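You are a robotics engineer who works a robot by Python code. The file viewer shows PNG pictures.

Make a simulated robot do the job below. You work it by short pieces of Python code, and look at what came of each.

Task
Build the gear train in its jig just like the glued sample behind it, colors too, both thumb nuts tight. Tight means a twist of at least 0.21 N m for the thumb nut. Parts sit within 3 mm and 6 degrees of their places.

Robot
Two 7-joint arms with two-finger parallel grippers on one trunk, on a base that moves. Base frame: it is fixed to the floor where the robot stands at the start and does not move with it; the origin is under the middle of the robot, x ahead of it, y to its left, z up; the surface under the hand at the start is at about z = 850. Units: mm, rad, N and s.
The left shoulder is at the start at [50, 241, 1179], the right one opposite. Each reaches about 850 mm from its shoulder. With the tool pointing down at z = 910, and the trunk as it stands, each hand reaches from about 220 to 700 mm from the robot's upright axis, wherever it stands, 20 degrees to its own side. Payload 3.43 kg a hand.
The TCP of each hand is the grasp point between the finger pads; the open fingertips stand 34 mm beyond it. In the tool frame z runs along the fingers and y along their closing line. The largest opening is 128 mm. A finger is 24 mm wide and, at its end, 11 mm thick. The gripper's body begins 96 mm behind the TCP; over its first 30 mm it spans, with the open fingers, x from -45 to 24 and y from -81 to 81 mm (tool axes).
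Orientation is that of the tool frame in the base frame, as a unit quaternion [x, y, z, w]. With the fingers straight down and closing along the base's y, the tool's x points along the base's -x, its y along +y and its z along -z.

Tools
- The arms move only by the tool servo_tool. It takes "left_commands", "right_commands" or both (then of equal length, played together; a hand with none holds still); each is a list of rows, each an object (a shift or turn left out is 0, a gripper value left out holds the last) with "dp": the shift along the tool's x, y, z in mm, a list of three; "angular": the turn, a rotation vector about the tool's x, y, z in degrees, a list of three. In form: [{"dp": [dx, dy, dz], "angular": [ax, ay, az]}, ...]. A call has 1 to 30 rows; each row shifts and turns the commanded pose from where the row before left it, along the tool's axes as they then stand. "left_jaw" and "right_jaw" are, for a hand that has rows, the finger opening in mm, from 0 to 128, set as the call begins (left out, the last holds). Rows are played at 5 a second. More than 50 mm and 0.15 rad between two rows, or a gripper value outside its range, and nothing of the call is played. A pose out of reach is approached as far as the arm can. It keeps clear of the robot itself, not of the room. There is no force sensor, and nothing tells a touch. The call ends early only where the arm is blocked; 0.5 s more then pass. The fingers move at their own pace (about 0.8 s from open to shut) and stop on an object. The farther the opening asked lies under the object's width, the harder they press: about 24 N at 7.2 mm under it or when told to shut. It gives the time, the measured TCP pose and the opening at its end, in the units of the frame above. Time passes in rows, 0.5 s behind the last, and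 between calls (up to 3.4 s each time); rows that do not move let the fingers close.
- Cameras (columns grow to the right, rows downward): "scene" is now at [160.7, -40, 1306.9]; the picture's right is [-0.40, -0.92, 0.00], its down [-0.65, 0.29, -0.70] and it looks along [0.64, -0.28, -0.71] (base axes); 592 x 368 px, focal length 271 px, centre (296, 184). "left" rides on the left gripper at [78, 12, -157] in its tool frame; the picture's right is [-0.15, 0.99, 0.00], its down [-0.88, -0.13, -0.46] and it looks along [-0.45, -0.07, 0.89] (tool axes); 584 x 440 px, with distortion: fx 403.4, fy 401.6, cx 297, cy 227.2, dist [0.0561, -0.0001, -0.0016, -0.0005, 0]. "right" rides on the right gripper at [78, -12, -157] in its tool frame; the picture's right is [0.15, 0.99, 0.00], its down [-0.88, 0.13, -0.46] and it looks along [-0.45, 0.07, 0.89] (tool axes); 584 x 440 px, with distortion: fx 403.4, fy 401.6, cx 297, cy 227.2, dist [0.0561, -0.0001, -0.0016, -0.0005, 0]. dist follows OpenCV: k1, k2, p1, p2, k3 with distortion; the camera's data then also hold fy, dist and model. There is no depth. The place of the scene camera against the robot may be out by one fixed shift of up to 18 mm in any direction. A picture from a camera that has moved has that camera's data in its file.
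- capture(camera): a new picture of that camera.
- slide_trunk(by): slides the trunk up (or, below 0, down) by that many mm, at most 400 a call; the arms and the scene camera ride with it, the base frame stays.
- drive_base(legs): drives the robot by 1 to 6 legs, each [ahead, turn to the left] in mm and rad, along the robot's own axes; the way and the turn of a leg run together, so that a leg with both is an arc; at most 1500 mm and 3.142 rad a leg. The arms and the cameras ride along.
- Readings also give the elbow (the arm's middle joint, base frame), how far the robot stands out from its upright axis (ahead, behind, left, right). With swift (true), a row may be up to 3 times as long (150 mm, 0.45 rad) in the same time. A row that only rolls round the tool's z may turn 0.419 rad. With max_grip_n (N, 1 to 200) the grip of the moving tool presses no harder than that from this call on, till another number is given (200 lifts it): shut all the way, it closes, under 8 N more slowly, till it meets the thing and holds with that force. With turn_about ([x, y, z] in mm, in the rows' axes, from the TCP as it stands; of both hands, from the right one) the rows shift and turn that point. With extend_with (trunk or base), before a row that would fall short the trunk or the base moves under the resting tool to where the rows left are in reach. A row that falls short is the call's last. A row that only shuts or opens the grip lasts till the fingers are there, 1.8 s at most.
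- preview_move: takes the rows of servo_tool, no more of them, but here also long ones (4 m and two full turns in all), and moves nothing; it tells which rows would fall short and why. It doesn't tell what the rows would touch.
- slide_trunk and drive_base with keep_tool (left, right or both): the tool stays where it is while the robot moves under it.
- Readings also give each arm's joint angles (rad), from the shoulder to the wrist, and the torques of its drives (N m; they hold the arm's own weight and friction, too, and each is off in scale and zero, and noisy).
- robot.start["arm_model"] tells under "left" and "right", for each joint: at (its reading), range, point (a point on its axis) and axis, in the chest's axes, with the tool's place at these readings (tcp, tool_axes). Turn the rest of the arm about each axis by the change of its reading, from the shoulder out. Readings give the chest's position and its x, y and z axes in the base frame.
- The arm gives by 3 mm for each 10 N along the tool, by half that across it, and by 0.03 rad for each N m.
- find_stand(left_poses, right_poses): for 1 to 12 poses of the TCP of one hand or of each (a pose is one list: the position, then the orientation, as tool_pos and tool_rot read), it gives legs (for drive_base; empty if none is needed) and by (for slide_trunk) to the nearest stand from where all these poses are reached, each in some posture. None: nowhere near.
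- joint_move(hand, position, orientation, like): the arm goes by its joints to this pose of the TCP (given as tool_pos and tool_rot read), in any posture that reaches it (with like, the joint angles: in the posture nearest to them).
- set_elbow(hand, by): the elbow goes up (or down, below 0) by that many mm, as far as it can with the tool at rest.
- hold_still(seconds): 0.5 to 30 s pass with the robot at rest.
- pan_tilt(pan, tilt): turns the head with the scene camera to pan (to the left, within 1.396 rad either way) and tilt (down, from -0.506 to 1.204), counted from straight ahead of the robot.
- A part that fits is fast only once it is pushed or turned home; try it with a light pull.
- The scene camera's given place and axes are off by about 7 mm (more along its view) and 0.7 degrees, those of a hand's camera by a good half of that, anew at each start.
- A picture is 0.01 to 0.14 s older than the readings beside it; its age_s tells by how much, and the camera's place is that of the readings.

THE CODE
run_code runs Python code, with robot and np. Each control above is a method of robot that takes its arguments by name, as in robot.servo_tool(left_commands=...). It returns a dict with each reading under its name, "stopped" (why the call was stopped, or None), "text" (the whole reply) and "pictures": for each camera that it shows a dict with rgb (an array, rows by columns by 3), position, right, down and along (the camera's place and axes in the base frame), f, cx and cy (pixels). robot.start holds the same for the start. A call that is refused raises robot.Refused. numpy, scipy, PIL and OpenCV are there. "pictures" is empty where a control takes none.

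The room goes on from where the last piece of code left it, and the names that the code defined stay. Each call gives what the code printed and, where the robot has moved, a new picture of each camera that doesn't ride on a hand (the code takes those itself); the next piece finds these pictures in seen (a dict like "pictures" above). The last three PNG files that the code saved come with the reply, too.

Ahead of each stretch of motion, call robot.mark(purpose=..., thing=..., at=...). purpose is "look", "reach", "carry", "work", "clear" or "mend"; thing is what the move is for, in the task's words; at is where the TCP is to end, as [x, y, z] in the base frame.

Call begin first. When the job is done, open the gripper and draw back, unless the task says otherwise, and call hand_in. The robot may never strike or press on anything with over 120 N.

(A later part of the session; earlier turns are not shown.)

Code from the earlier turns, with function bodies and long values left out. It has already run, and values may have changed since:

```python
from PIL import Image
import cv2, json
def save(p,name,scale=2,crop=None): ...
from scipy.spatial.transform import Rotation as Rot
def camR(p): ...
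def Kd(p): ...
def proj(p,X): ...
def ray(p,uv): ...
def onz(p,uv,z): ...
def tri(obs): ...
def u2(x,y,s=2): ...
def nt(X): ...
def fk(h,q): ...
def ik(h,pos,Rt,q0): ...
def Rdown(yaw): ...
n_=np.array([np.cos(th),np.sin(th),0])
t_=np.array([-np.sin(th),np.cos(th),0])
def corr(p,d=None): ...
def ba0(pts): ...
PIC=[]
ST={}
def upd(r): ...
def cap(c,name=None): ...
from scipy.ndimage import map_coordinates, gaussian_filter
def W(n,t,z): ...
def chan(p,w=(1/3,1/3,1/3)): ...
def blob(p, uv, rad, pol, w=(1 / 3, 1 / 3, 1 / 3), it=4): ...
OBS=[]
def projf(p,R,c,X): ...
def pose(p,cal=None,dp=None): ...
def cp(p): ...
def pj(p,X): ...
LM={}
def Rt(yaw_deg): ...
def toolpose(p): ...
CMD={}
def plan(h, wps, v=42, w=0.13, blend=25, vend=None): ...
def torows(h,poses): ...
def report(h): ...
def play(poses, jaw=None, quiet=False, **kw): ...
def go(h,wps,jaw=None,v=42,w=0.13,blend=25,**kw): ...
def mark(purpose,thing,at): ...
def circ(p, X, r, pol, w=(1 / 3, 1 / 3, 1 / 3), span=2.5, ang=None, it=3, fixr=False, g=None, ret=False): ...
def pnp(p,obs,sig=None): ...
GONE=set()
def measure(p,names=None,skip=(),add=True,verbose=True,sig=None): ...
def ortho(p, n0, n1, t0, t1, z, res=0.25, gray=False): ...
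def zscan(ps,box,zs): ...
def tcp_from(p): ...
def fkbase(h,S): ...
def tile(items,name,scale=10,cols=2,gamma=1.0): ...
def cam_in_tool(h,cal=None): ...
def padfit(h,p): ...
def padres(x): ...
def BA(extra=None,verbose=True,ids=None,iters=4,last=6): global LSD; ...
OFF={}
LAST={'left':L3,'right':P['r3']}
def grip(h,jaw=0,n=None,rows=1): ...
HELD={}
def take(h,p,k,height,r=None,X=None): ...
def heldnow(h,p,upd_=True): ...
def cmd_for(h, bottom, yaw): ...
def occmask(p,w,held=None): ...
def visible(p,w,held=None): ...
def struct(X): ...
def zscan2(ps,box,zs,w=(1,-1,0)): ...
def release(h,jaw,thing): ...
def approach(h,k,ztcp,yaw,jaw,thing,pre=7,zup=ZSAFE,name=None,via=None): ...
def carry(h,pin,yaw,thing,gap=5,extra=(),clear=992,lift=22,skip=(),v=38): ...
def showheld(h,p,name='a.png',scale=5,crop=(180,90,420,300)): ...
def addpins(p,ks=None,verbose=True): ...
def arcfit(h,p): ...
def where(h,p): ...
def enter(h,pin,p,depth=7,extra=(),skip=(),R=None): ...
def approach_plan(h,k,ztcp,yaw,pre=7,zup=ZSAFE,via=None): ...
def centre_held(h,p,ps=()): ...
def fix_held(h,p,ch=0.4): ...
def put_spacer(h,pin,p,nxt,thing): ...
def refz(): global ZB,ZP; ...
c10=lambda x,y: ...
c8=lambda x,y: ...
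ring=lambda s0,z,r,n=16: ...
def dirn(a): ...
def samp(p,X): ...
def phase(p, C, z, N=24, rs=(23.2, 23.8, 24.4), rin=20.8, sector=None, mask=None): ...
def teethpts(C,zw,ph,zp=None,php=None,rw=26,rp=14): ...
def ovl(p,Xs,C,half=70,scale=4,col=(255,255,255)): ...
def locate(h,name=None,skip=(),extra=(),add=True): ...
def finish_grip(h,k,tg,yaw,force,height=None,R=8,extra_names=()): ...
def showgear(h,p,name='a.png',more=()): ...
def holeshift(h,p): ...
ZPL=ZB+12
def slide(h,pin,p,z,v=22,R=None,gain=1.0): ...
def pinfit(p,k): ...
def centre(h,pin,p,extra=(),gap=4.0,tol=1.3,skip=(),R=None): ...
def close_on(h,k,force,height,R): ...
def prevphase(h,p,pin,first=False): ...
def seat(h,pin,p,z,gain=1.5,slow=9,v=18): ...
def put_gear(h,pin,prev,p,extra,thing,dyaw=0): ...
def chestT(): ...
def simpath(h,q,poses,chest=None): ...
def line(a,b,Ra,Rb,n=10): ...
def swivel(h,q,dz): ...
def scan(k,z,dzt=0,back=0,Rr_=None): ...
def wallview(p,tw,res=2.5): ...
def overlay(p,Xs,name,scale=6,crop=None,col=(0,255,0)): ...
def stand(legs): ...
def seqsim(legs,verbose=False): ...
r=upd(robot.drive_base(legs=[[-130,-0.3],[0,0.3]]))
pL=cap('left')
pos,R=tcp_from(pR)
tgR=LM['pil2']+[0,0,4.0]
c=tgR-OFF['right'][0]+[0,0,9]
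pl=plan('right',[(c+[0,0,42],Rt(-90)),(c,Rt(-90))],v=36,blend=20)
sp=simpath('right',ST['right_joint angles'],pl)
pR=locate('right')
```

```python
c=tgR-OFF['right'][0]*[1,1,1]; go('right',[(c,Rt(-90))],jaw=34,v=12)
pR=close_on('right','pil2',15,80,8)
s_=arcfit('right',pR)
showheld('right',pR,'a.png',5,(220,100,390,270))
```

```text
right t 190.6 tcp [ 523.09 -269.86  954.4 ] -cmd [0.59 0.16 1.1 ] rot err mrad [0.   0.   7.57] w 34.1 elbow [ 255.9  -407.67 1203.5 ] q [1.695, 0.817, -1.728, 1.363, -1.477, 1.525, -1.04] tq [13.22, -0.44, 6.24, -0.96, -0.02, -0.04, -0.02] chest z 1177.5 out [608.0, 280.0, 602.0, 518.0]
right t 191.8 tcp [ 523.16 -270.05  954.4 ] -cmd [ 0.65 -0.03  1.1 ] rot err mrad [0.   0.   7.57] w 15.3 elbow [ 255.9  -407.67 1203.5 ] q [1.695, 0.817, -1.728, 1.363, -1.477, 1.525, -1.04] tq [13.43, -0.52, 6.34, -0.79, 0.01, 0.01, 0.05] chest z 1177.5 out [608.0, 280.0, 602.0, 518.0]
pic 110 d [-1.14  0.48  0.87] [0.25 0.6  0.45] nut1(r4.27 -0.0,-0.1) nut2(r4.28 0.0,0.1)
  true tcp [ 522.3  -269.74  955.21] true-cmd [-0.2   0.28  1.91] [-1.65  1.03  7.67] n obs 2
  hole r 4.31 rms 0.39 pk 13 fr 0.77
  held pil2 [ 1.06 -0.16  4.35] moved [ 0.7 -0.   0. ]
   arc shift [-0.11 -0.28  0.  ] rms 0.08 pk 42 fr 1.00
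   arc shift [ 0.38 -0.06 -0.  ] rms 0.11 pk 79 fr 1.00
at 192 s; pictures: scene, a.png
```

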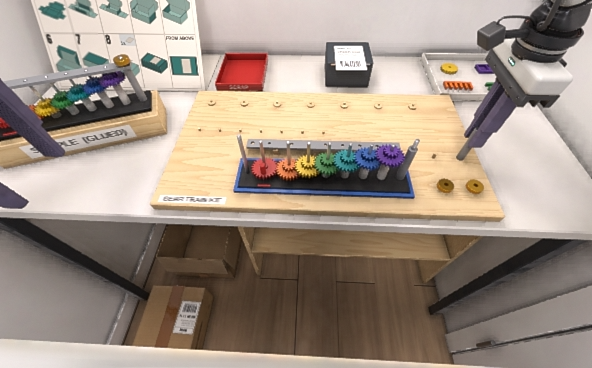

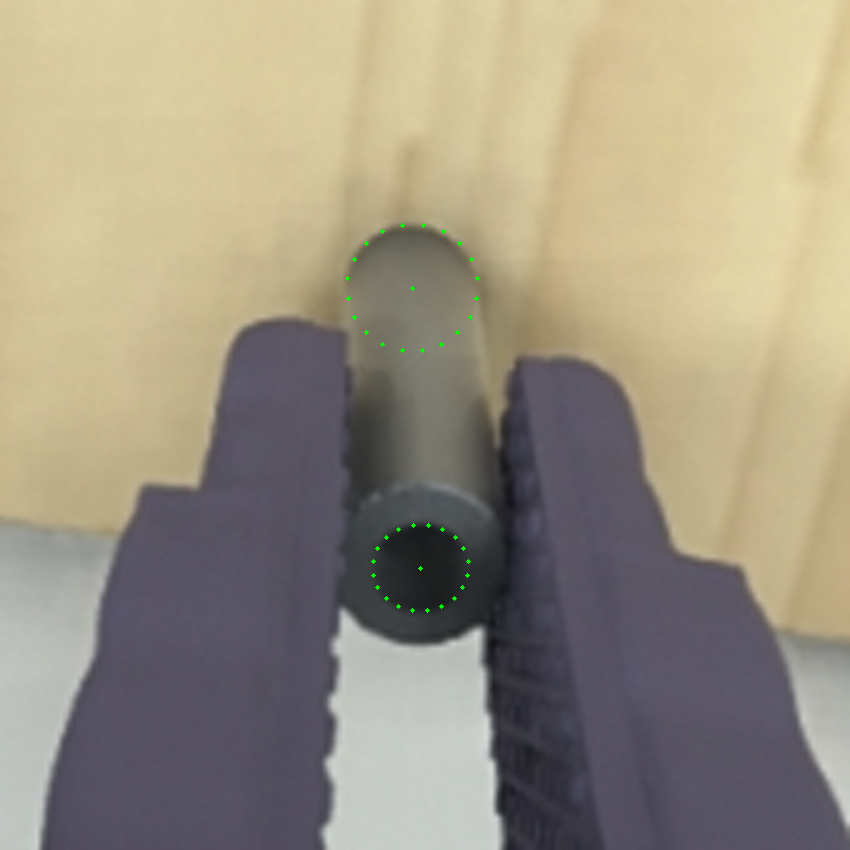

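```python
HELD['right']['top'][:2]=[1.1,-0.25]
pR,bot=carry('right','SL',-90,'pillar',gap=7,extra=('P1','P2','P3'),clear=1002,lift=36,v=42)
s0=arcfit('right',pR)
showheld('right',pR,'a.png',3,(150,30,480,340))
```

```text
right t 195.3 tcp [ 455.06  169.94 1071.3 ] -cmd [-1.77  0.78 -1.68] rot err mrad [0.   0.   7.57] w 15.3 elbow [ 309.12  -91.24 1266.8 ] q [1.88, -0.278, -1.6, 0.829, -1.272, 1.688, -0.459] tq [13.56, 3.04, 4.51, -1.31, -0.1, -0.07, 0.03] chest z 1178.0 out [541.0, 280.0, 602.0, 304.0]
pic 111 d [-0.88 -0.61 -0.05] [-0.51  0.64 -0.02] H0(r4.25 -0.1,-0.0) H1(r3.38 0.0,0.0)
  true tcp [ 455.19  169.16 1070.85] true-cmd [-1.64  0.   -2.12] [-1.74 -0.05  4.5 ] n obs 2
  held shift in tool [-0.03  0.08  0.  ] r 4.29 rms 0.39 pk 10 fr 0.77
  bottom-pin [-1.44 -0.43  2.96]
   arc shift [ 1.33  1.56 -0.  ] rms 1.08 pk 15 fr 0.46
   arc shift [ 0.4   0.08 -0.  ] rms 0.21 pk 46 fr 0.92
at 195 s; pictures: scene, a.png
```

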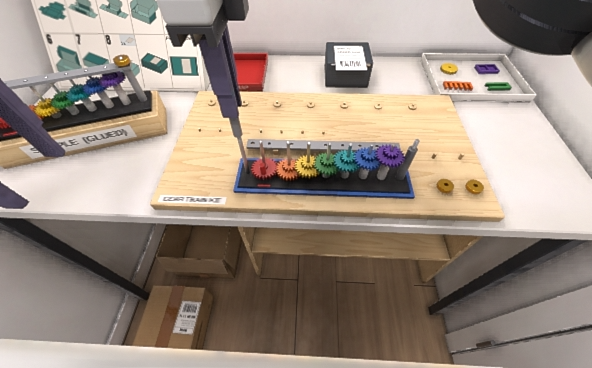

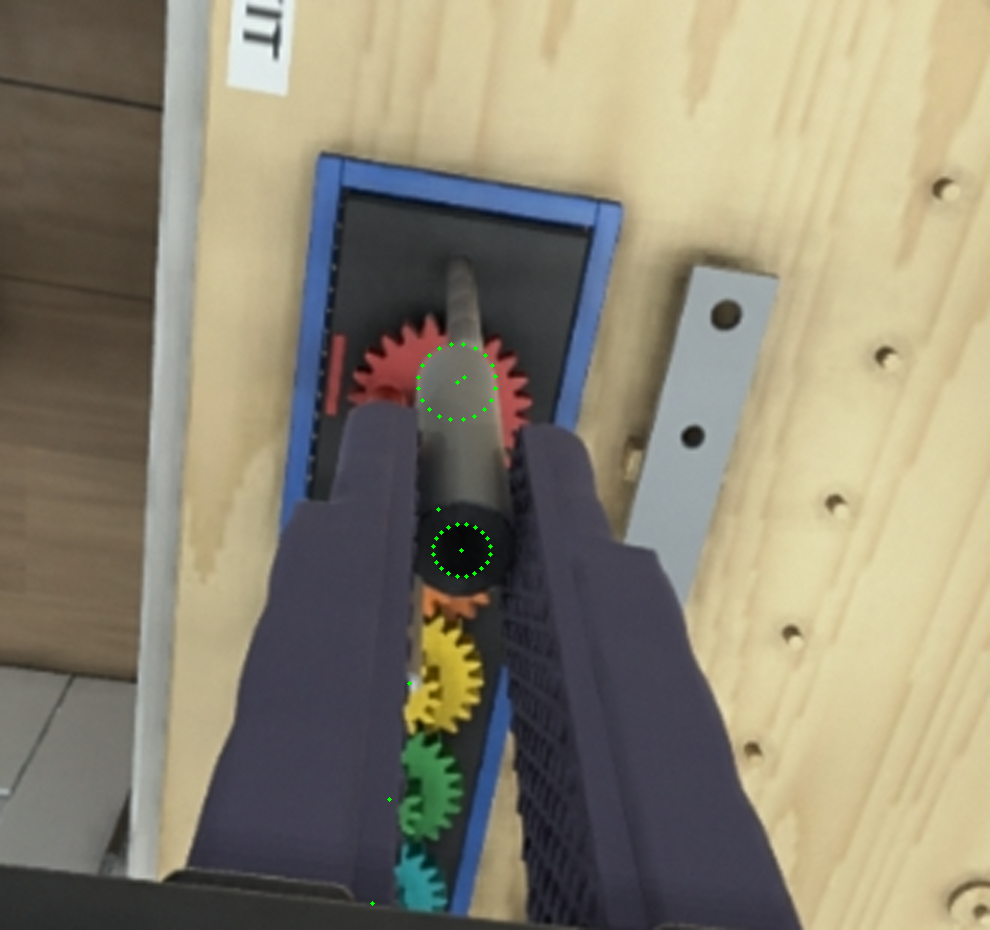

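```python
mark('carry','pillar',np.r_[LM['SL'][:2],ZPL+85])
pR=centre('right','SL',pR,gap=3.5,tol=1.0)
def showstud(h,p,k,name='a.png',crop=(250,90,360,200),scale=9):
    top,bot=where(h,p); a=np.linspace(0,2*np.pi,20,endpoint=False)
    Xs=[np.r_[LM[k][:2],z]+s*3.95*n_ for z in np.arange(884,984,6) for s in(-1,1)]+[bot+HELD[h]['R']*np.array([np.cos(t),np.sin(t),0]) for t in a]+[np.r_[LM[k][:2],ZPL]+3.95*np.array([np.cos(t),np.sin(t),0]) for t in a]
    overlay(p,Xs,name,scale,crop)
showstud('right',pR,'SL')
```

```text
right t 195.7 tcp [ 457.19  171.16 1071.4 ] -cmd [-0.8   1.65 -2.11] rot err mrad [-0.44  2.79  7.57] w 15.3 elbow [ 307.4   -89.49 1264.4 ] q [1.881, -0.281, -1.6, 0.819, -1.272, 1.691, -0.464] tq [13.19, 2.27, 4.67, -1.57, -0.09, 0.03, -0.01] chest z 1178.0 out [542.0, 280.0, 602.0, 304.0]
pic 112 d [-2.2  -1.22 -0.28] [-0.86  1.68 -0.52] H0(r4.28 -0.0,0.0) H1(r3.45 -0.0,0.0)
  true tcp [ 456.6   169.34 1072.94] true-cmd [-1.38 -0.17 -0.57] [-2.47  2.54  5.28] n obs 2
  bottom-pin [-0.24 -0.31  5.05]
at 196 s; pictures: scene, a.png
```

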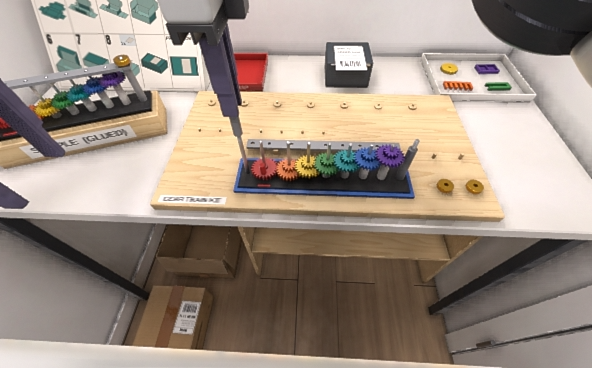

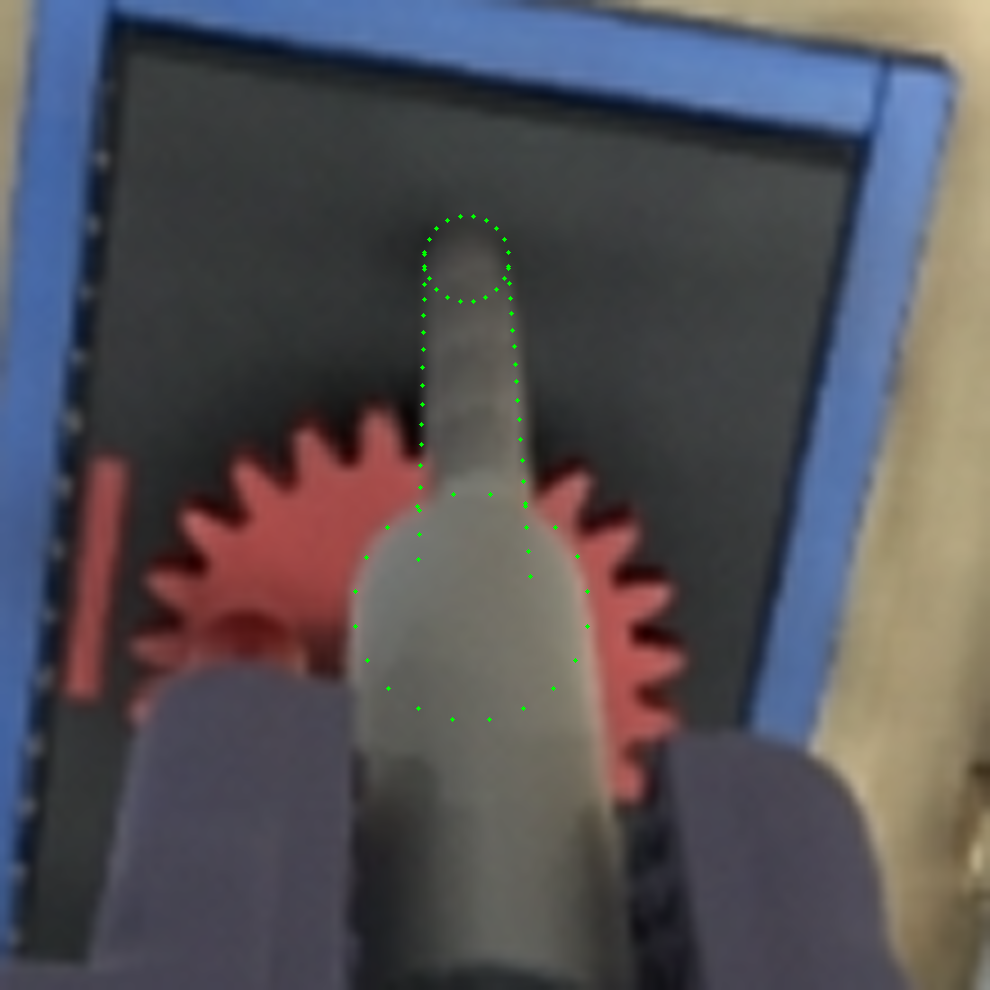

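```python
def shaft(p,k,zs):
    # lateral centre of a stud's shaft at several heights: list of (X, measured uv, direction)
    out=[]; rgb=p['rgb'].astype(float)
    for z in zs:
        X=np.r_[LM[k][:2],z]; s=np.arange(-8,8.01,0.1)
        prof=[]
        for dz in(-2,0,2):
            u=pj(p,X+[0,0,dz]+s[:,None]*n_); prof.append(np.array([map_coordinates(rgb[...,c],[u[:,1],u[:,0]],order=3) for c in range(3)]).T)
        v=np.mean(prof,0); g=np.r_[np.zeros(3),np.linalg.norm(v[6:]-v[:-6],axis=1),np.zeros(3)]; e=[]
        for sg in(-1,1):
            m=np.abs(s-sg*4-0.4)<1.9; i=np.argmax(g*m); w=np.clip(g-0.5*g[i],0,None)*(np.abs(s-s[i])<1.2); e.append(((w*s).sum()/w.sum(),g[i]))
        out.append((z,(e[0][0]+e[1][0])/2,e[1][0]-e[0][0],e[0][1],e[1][1]))
    return np.array(out)
print(np.round(shaft(pR,'SL',np.arange(890,970,6)),2))
print(np.round(shaft(PIC[111],'SL',np.arange(890,970,6)),2))
print(np.round(shaft(PIC[98],'SR',np.arange(890,970,6)),2))
```

```text
[[890.     0.24   7.94  19.51  20.4 ]
 [896.     0.22   7.95  20.03  27.11]
 [902.     0.3    7.99  18.6   26.09]
 [908.     0.34   8.05  18.86  27.18]
 [914.     0.45   8.14  22.81  30.12]
 [920.     0.43   8.18  28.49  41.31]
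 [926.     0.41   8.16  33.33  47.05]
 [932.     0.36   8.26  45.65  53.04]
 [938.     0.34   8.35  57.62  57.48]
 [944.     0.32   8.36  65.98  63.69]
 [950.    -0.46  10.02  75.79  67.  ]
 [956.    -0.36   9.92  25.52  80.18]
 [962.     0.58   7.82  24.    26.41]
 [968.     1.17  11.43  15.27  13.5 ]]
[[890.     0.43   6.79  14.98  14.1 ]
 [896.     0.34   7.02  18.41  13.82]
 [902.     0.67   7.89  15.33  18.32]
 [908.     0.65   7.81  15.32  23.57]
 [914.     0.59   7.74  20.64  28.65]
 [920.     0.5    7.74  25.96  34.93]
 [926.     0.55   8.01  28.83  37.09]
 [932.     0.54   8.07  39.5   55.74]
 [938.     0.52   8.08  51.29  70.19]
 [944.     0.43   8.12  60.51  83.65]
 [950.    -0.46  10.17  68.09  73.4 ]
 [956.     0.75   7.88  20.51  95.72]
 [962.     0.45   8.21  13.84  38.88]
 [968.    -0.27  11.32   9.7   16.2 ]]
[[890.    -0.77   6.33   5.1    3.58]
 [896.    -0.3    7.76  10.35   3.38]
 [902.    -0.39   7.76  10.14   3.46]
 [908.    -0.78   6.89  10.24   3.79]
 [914.    -0.38   7.55  13.     2.83]
 [920.    -0.42   7.35  13.47   5.23]
 [926.    -0.46   7.63   9.87   8.54]
 [932.    -0.18   7.83   9.5   12.96]
 [938.    -0.08   7.83   7.6    8.6 ]
 [944.    -0.17   7.48  31.71  33.23]
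 [950.    -0.27   7.39  39.54  31.48]
 [956.    -0.44   7.15  42.77  18.04]
 [962.     0.69   9.55  43.06  11.61]
 [968.     0.53  12.48  24.94   9.11]]
at 196 s; pictures: none, as the robot has not moved
```

```python
SL0=LM['SL'].copy(); LM['SL']=SL0+0.25*n_
q=enter('right','SL',pR,depth=8); LM['SL']=SL0
s=arcfit('right',q); holeshift('right',q); showheld('right',q,'a.png',5,(220,90,390,270))
```

```text
right t 197.0 tcp [ 456.93  170.65 1060.  ] -cmd [-1.55  0.83 -0.46] rot err mrad [0.   0.   7.57] w 15.3 elbow [ 310.26  -91.5  1259.9 ] q [1.862, -0.271, -1.613, 0.846, -1.285, 1.667, -0.45] tq [13.62, 2.74, 4.92, -1.22, 0.12, 0.07, 0.06] chest z 1178.0 out [542.0, 280.0, 602.0, 303.0]
pic 113 d [-1.54 -1.35 -0.14] [-0.91  1.08 -0.38] H0(r4.28 -0.1,0.0) H1(r3.44 0.0,-0.0)
  true tcp [ 456.29  169.45 1060.97] true-cmd [-2.19 -0.37  0.5 ] [-1.81 -1.78  6.07] n obs 2
  bottom-pin [-0.45 -0.15 -6.92]
   arc shift [ 0.4  -0.69 -0.  ] rms 0.72 pk 14 fr 0.38
   arc shift [ 0.38  0.09 -0.  ] rms 0.19 pk 49 fr 0.92
  hole shift [-0.02  0.09  0.  ] r 4.30 fr 0.73
at 197 s; pictures: scene, a.png
```

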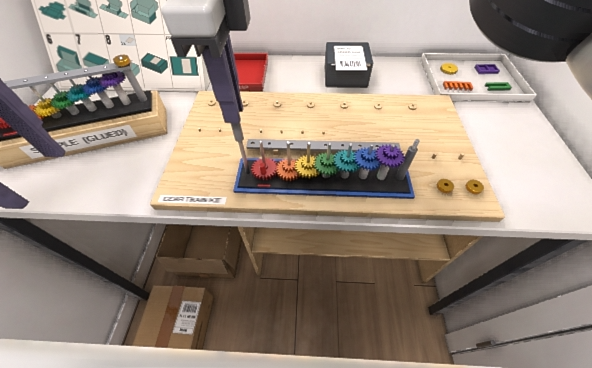

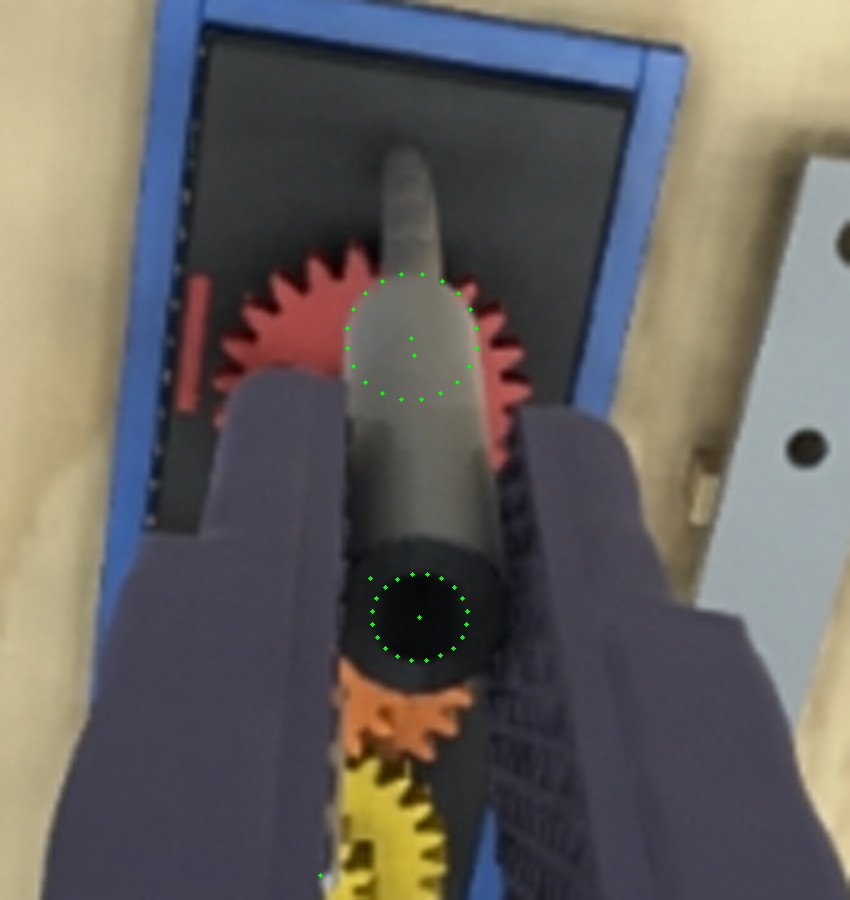

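```python
q=slide('right','SL',q,ZPL+1.0,v=22,gain=0.8)
showheld('right',q,'a.png',3,(150,30,480,340))
```

```text
right t 198.6 tcp [455.03 170.03 967.4 ] -cmd [-3.61  0.09 -0.5 ] rot err mrad [0.   0.   7.57] w 15.3 elbow [ 325.42  -98.99 1218.4 ] q [1.709, -0.244, -1.705, 0.948, -1.363, 1.515, -0.4] tq [13.84, 1.39, 5.12, -1.04, 0.03, -0.01, 0.05] chest z 1178.0 out [542.0, 280.0, 602.0, 302.0]
pic 114 d [-2.04 -0.14 -0.39] [-0.21  0.74 -0.01] H0(r4.34 -0.0,-0.1) H1(r3.48 -0.0,0.1)
  true tcp [455.88 169.13 967.69] true-cmd [-2.76 -0.82 -0.21] [-1.33  0.93  6.17] n obs 2
  bottom-target [-0.84 -0.43 -0.71]
at 199 s; pictures: scene, a.png
```

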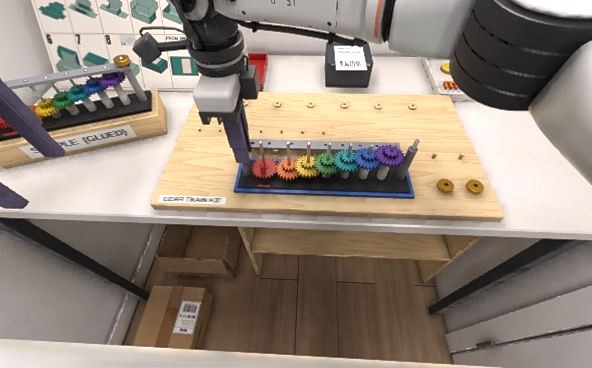

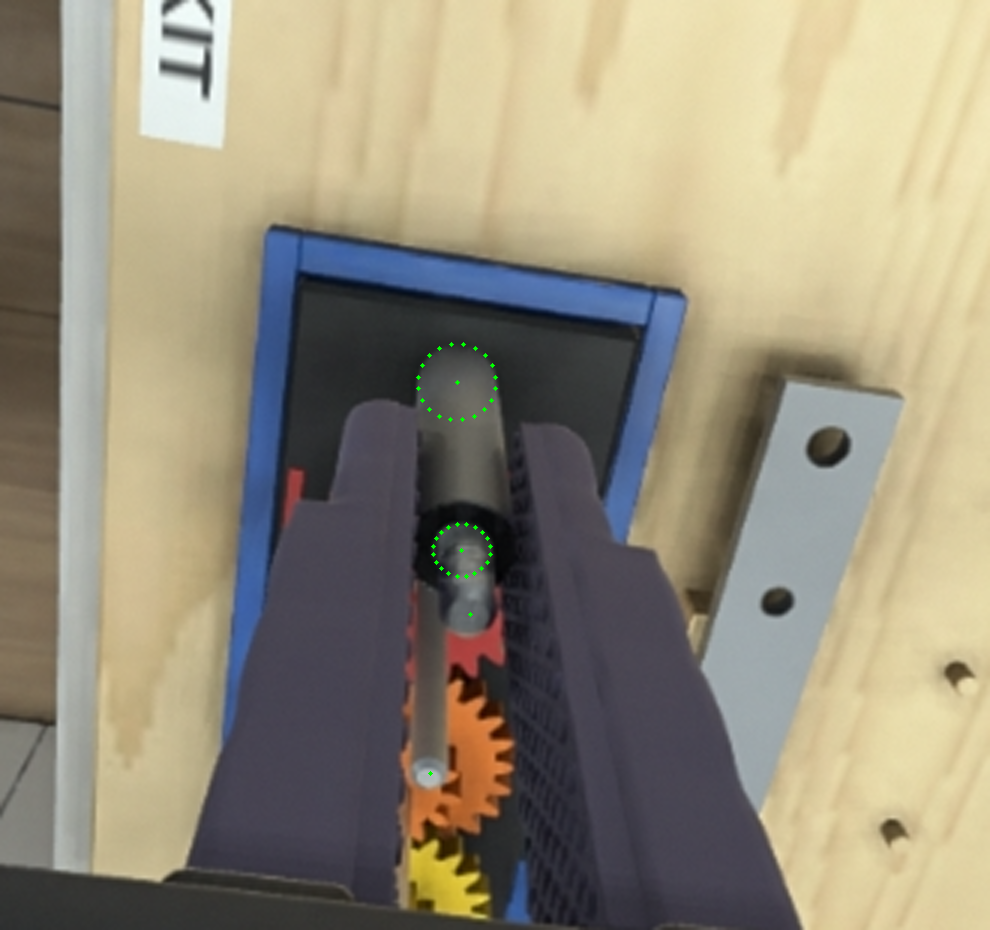

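```python
def orthosave(p,n0,n1,t0,t1,z,name,res=0.2,step=10):
    im=ortho(p,n0,n1,t0,t1,z,res).copy()
    for n in np.arange(np.ceil(n0/step)*step,n1,step):
        y=int((n1-n)/res); cv2.line(im,(0,y),(14,y),(0,255,0),1); cv2.putText(im,'%d'%n,(16,y+4),0,0.4,(0,255,0),1)
    for t in np.arange(np.ceil(t0/step)*step,t1,step):
        x=int((t1-t)/res); cv2.line(im,(x,0),(x,14),(0,255,0),1); cv2.putText(im,'%d'%t,(x-10,26),0,0.4,(0,255,0),1)
    Image.fromarray(im).save(name)
orthosave(PIC[114],400,620,60,230,885,'a.png')
orthosave(PIC[105],400,620,-160,20,885,'b.png')
```

```text
at 199 s; pictures: a.png, b.png
```

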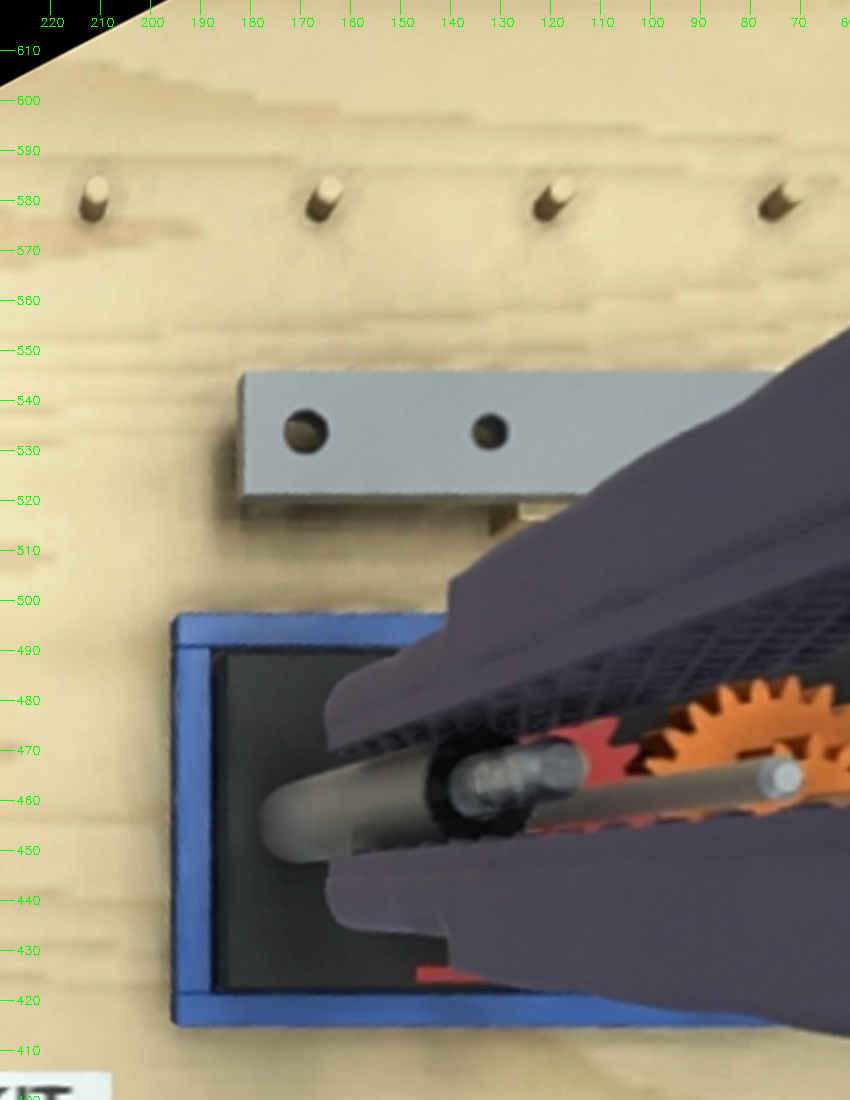

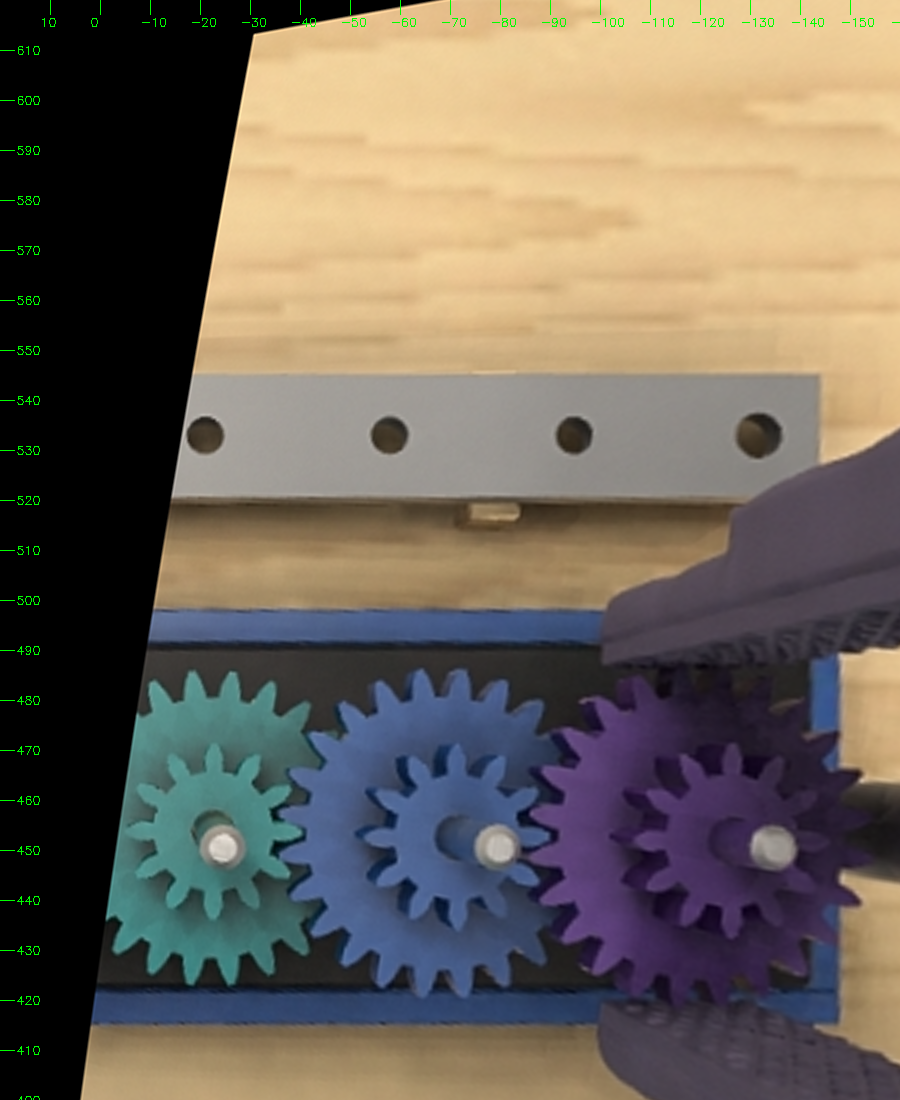

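```python
release('right',35,'pillar'); GONE.add('pil2')
BC=(LM['H0']+LM['H8'])/2; print(nt(BC))
tgB=np.r_[BC[:2],911.0]
mark('reach','top bar',tgB)
c0,R0=CMD['right']; off=W(-1.5,0.3,0.5); c=tgB-off+[0,0,21]
w1=c0+[0,0,66]; w2=c+[0,0,0]; w2[2]=1022; w2[:2]+=0.1*(c0-c)[:2]*0+14*t_[:2]
pl=plan('right',[(w1,R0),(w2,Rt(-90)),(c+[0,0,35],Rt(-90)),(c,Rt(-90))],v=40,blend=16)
print([np.round(nt(a)).tolist() for a,b in pl])
play({'right':pl})
pR=locate('right',extra=('P2','P3','P4'))
overlay(pR,[LM[k] for k in LM if k not in GONE],'a.png',2)
```

```text
right t 199.3 tcp [455.   170.13 967.3 ] -cmd [-3.64  0.19 -0.6 ] rot err mrad [-0.44  2.79  7.57] w 35.0 elbow [ 325.42  -98.99 1218.4 ] q [1.709, -0.244, -1.705, 0.948, -1.363, 1.515, -0.4] tq [13.93, 1.04, 4.92, -1.53, -0.06, 0.06, 0.01] chest z 1178.0 out [542.0, 280.0, 602.0, 302.0]
[531.31  21.13 891.22]
[[459.0, 170.0, 986.0], [459.0, 170.0, 1023.0], [471.0, 147.0, 1032.0], [489.0, 115.0, 1029.0], [506.0, 83.0, 1026.0], [524.0, 51.0, 1023.0], [533.0, 30.0, 1004.0], [533.0, 22.0, 968.0], [533.0, 21.0, 943.0], [533.0, 21.0, 932.0]]
right t 201.7 tcp [532.51  21.19 929.6 ] -cmd [-0.29  0.37 -1.9 ] rot err mrad [-0.44  2.79  7.57] w 35.0 elbow [ 340.43 -204.09 1199.4 ] q [1.651, 0.103, -1.765, 1.051, -1.408, 1.452, -0.646] tq [15.55, 0.06, 5.63, -1.03, -0.1, -0.06, 0.0] chest z 1178.0 out [619.0, 280.0, 602.0, 322.0]
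pic 115 d [-0.67 -1.12  0.21] [-0.16  0.11 -1.35] H2(r3.58 0.0,0.0) H3(r3.58 0.0,-0.0) H4(r3.54 -0.0,0.0) H5(r3.54 -0.0,-0.0) H6(r3.49 -0.0,0.0)
  true tcp [532.39  21.   930.98] true-cmd [-0.42  0.17 -0.52] [-1.25  1.49  7.04] n obs 5
at 202 s; pictures: scene, a.png
```

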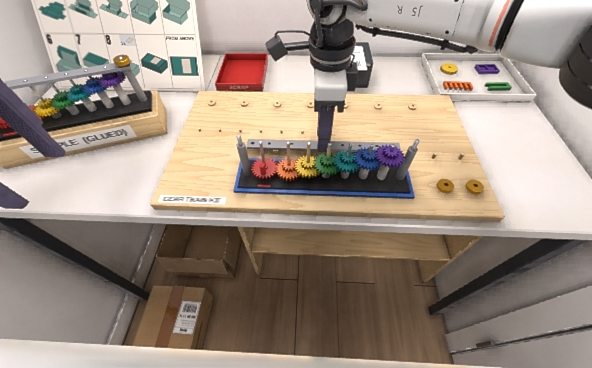

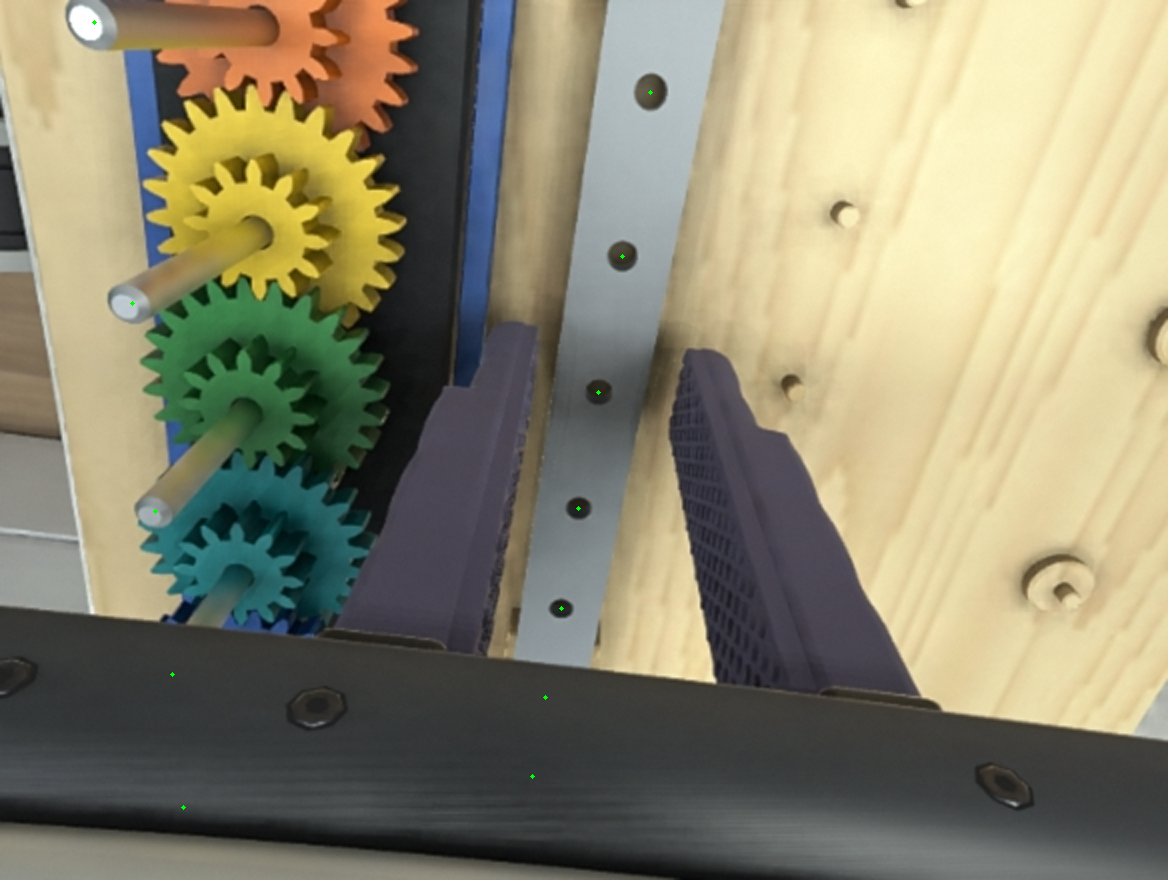

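```python
YB=-90-0.36
tg=tgB+0.3*n_
go('right',[(tg-OFF['right'][0],Rt(YB))],v=12)
p0=locate('right')
grip('right',0,40)
pB=locate('right',extra=('P2','P3','P4'))
overlay(pB,[LM[k] for k in LM if k not in GONE],'a.png',2)
```

```text
right t 203.0 tcp [531.65  20.28 909.6 ] -cmd [-0.38 -0.67 -1.92] rot err mrad [-1.61  1.18  6.65] w 35.0 elbow [ 341.03 -208.84 1187.8 ] q [1.62, 0.106, -1.78, 1.058, -1.428, 1.419, -0.632] tq [15.57, -0.09, 5.32, -1.04, -0.14, -0.07, 0.06] chest z 1178.0 out [617.0, 280.0, 602.0, 323.0]
pic 116 d [-0.27 -0.15  0.69] [ 0.02  0.02 -0.4 ] H2(r3.59 0.0,-0.0) H3(r3.59 -0.0,0.0) H4(r3.59 0.0,0.0) H5(r3.53 -0.0,0.0)
  true tcp [530.91  19.94 910.77] true-cmd [-1.12 -1.01 -0.75] [-2.69  2.92  3.94] n obs 4
right t 203.5 tcp [531.53  20.35 909.5 ] -cmd [-0.5  -0.61 -2.02] rot err mrad [-1.61  1.18  6.65] w 23.3 elbow [ 341.03 -208.84 1187.8 ] q [1.62, 0.106, -1.78, 1.059, -1.428, 1.419, -0.632] tq [15.3, 0.12, 5.37, -1.23, 0.0, 0.05, 0.02] chest z 1178.0 out [617.0, 280.0, 602.0, 323.0]
pic 117 d [ 0.57 -0.04  0.51] [ 0.05 -0.04 -0.32] H2(r3.58 0.0,-0.0) H3(r3.60 -0.0,0.0) H4(r3.60 0.0,0.0) H5(r3.53 0.0,-0.0)
  true tcp [531.66  20.1  910.5 ] true-cmd [-0.37 -0.86 -1.02] [-2.81  2.67  4.04] n obs 4
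at 204 s; pictures: scene, a.png
```

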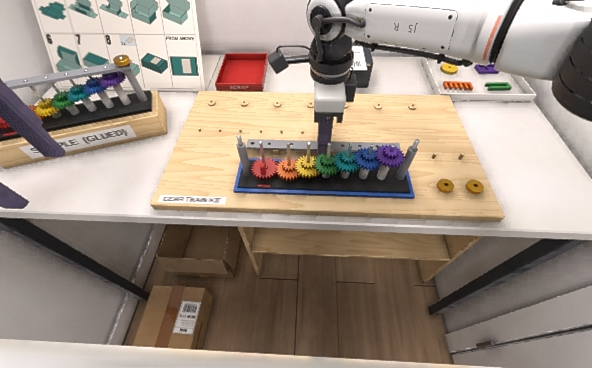

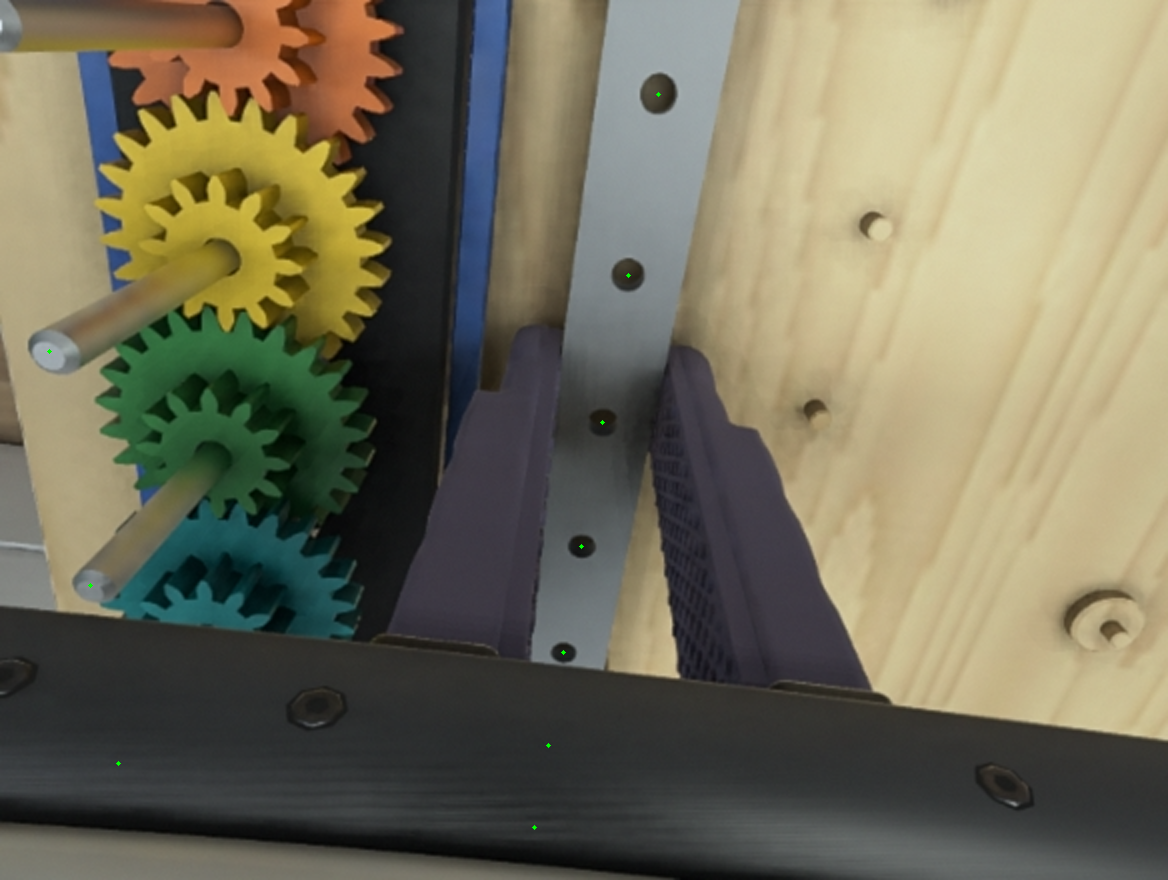

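```python
pos,R=tcp_from(pB); HK=['H%d'%i for i in range(9)]; PK=['SL']+['P%d'%i for i in range(1,8)]+['SR']
HB=np.array([R.T@(LM[k]-pos) for k in HK]); print(np.round(HB,2))
print('hole-pin spacing',np.round([nt((LM[a]-BC)-(LM[b]-(LM['SL']+LM['SR'])/2))[:2] for a,b in zip(HK,PK)],2).tolist())
GONE.update(HK)
HELD['right']=dict(k='bar',top=HB[[0,8]].mean(0),ax=R.T@np.array([0,0,-1.]),H=6,R=12)
PC=(LM['SL']+LM['SR'])/2
c=cmd_for('right',PC+23*n_+[0,0,9],YB); c0,R0=CMD['right']
mark('carry','top bar',cmd_for('right',np.r_[PC[:2],963.5],YB))
w1=c0.copy(); w1[2]=c[2]-22
pl=plan('right',[(c0+[0,0,14],R0),(w1,R0),(c,Rt(YB))],v=26,blend=18)
print([np.round(nt(a)).tolist() for a,b in pl])
play({'right':pl})
pH=cap('right'); pH['w']=23.3; pH['d']=0.5*pB['d']
pos,R=tcp_from(pH)
overlay(pH,[LM[k] for k in LM if k not in GONE]+list(pos+HB@R.T),'a.png',2)
```

```text
[[ 150.9    -0.73   18.85]
 [ 114.93   -0.62   18.96]
 [  67.     -0.48   19.1 ]
 [  31.05   -0.37   19.19]
 [  -4.89   -0.28   19.3 ]
 [ -40.85   -0.18   19.4 ]
 [ -76.81   -0.07   19.49]
 [-112.78    0.03   19.6 ]
 [-148.73    0.13   19.69]]
hole-pin spacing [[0.12, -0.0], [0.1, -0.01], [0.07, -0.04], [0.03, 0.0], [-0.01, 0.01], [-0.05, 0.02], [-0.06, 0.03], [-0.09, -0.01], [-0.12, 0.0]]
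[[532.0, 21.0, 922.0], [532.0, 21.0, 944.0], [532.0, 21.0, 966.0], [531.0, 21.0, 987.0], [520.0, 21.0, 1002.0], [500.0, 21.0, 1010.0], [486.0, 21.0, 1016.0], [480.0, 21.0, 1019.0]]
right t 205.5 tcp [ 477.42   19.9  1018.4 ] -cmd [-2.91 -0.71 -0.43] rot err mrad [-1.61  1.18  6.65] w 23.3 elbow [ 328.56 -239.39 1250.4 ] q [1.813, 0.218, -1.677, 1.344, -1.328, 1.576, -0.454] tq [14.62, 0.5, 6.57, -2.09, 0.0, 0.12, -0.01] chest z 1178.0 out [563.0, 280.0, 602.0, 352.0]
Traceback (most recent call last):
  File "code97", line 14, in <module>
    pos,R=tcp_from(pH)
          ~~~~~~~~^^^^
  File "code14", line 26, in tcp_from
    h=p['cam']; Rq=p['R0'].T@MR[h]; pos=p['position']-Rq@MP[h]
                   ~^^^^^^
KeyError: 'R0'
at 206 s; pictures: scene
```

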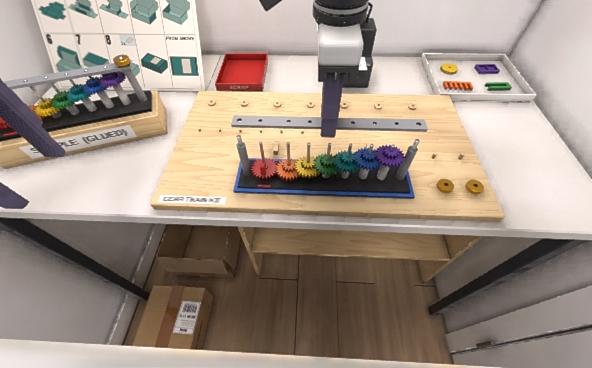

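```python
pose(pH); pos,R=tcp_from(pH)
overlay(pH,[LM[k] for k in LM if k not in GONE]+list(pos+HB@R.T),'a.png',2)
```

```text
at 206 s; pictures: a.png
```

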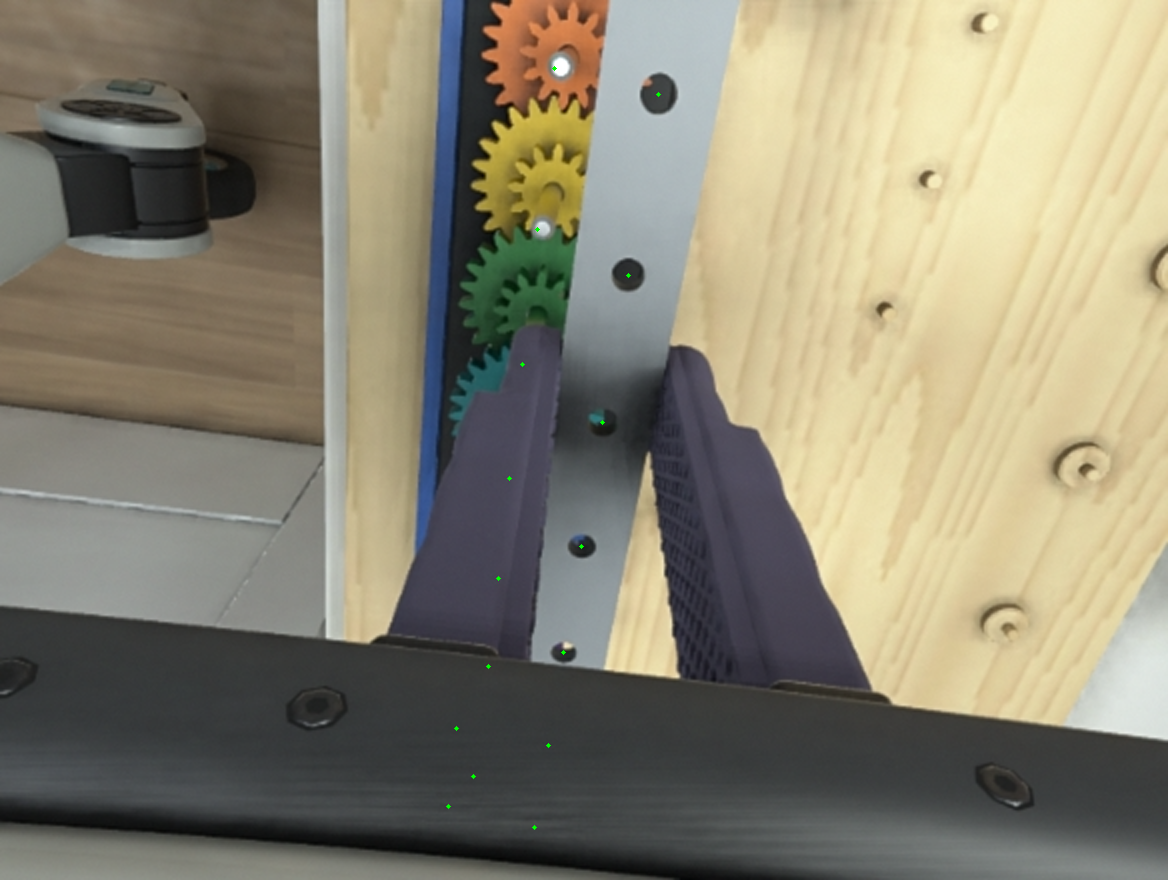

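```python
nobs={}
for o in OBS: nobs[o[0]]=nobs.get(o[0],0)+1
for p in PIC[55:]:
    if p['cam']!='scene' and nobs.get(p['id'],0)>=3:
        print(p['id'],p['cam'],np.round(nt(tcp_from(p)[0])),nobs[p['id']],(p.get('held') or {}).get('k'),end=' | ')
def pegview(ids,n,t,z,half=9,res=0.1):
    return np.hstack([ortho(PIC[i],n-half,n+half,t-half,t+half,z,res) for i in ids])
ids=[115,117,pH['id']]
Image.fromarray(np.vstack([pegview(ids,586.2,66,879),pegview(ids,586.2,18.1,879),pegview(ids,686.3,-34.7,884)])).resize((1080,1080)).save('a.png')
```

```text
55 right [457. 135. 994.] 6 red | 59 left [687. 217. 916.] 3 None | 61 left [ 459.   85. 1008.] 4 orange | 62 left [ 457.   86. 1008.] 4 orange | 63 left [456.  87. 995.] 4 orange | 65 left [456.  87. 927.] 3 orange | 71 right [ 458.   52. 1009.] 5 yellow | 72 right [457.  51. 994.] 5 yellow | 73 right [457.  51. 936.] 3 yellow | 77 left [ 458.   12. 1010.] 6 green | 78 left [ 456.   15. 1003.] 6 green | 79 left [456.  15. 993.] 6 green | 80 left [457.  14. 945.] 3 green | 81 left [685.  50. 916.] 4 None | 82 left [687.  49. 910.] 3 None | 83 left [ 455.  -22. 1008.] 6 teal | 84 left [456. -21. 994.] 6 teal | 85 left [457. -21. 955.] 3 teal | 86 left [687. 132. 916.] 3 None | 89 right [ 457.  -56. 1008.] 6 blue | 90 right [ 457.  -57. 1005.] 6 blue | 91 right [457. -58. 993.] 5 blue | 92 right [457. -57. 986.] 5 blue | 93 right [457. -57. 962.] 3 blue | 94 right [ 522. -215.  964.] 3 None | 95 left [687. 132. 916.] 3 None | 96 right [ 522. -215.  964.] 3 None | 98 right [ 457. -128. 1073.] 4 pil1 | 99 right [ 457. -129. 1061.] 5 pil1 | 100 right [ 457. -129.  968.] 3 pil1 | 102 left [ 456.  -90. 1007.] 8 purple | 103 left [ 457.  -92. 1006.] 7 purple | 104 left [457. -93. 994.] 7 purple | 105 left [456. -94. 972.] 5 purple |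 108 right [ 493. -208. 1063.] 3 None | 109 right [ 520. -267.  964.] 3 None | 115 right [532.  21. 931.] 5 None | 116 right [531.  20. 911.] 4 None | 117 right [532.  20. 910.] 4 None |
at 206 s; pictures: a.png
```

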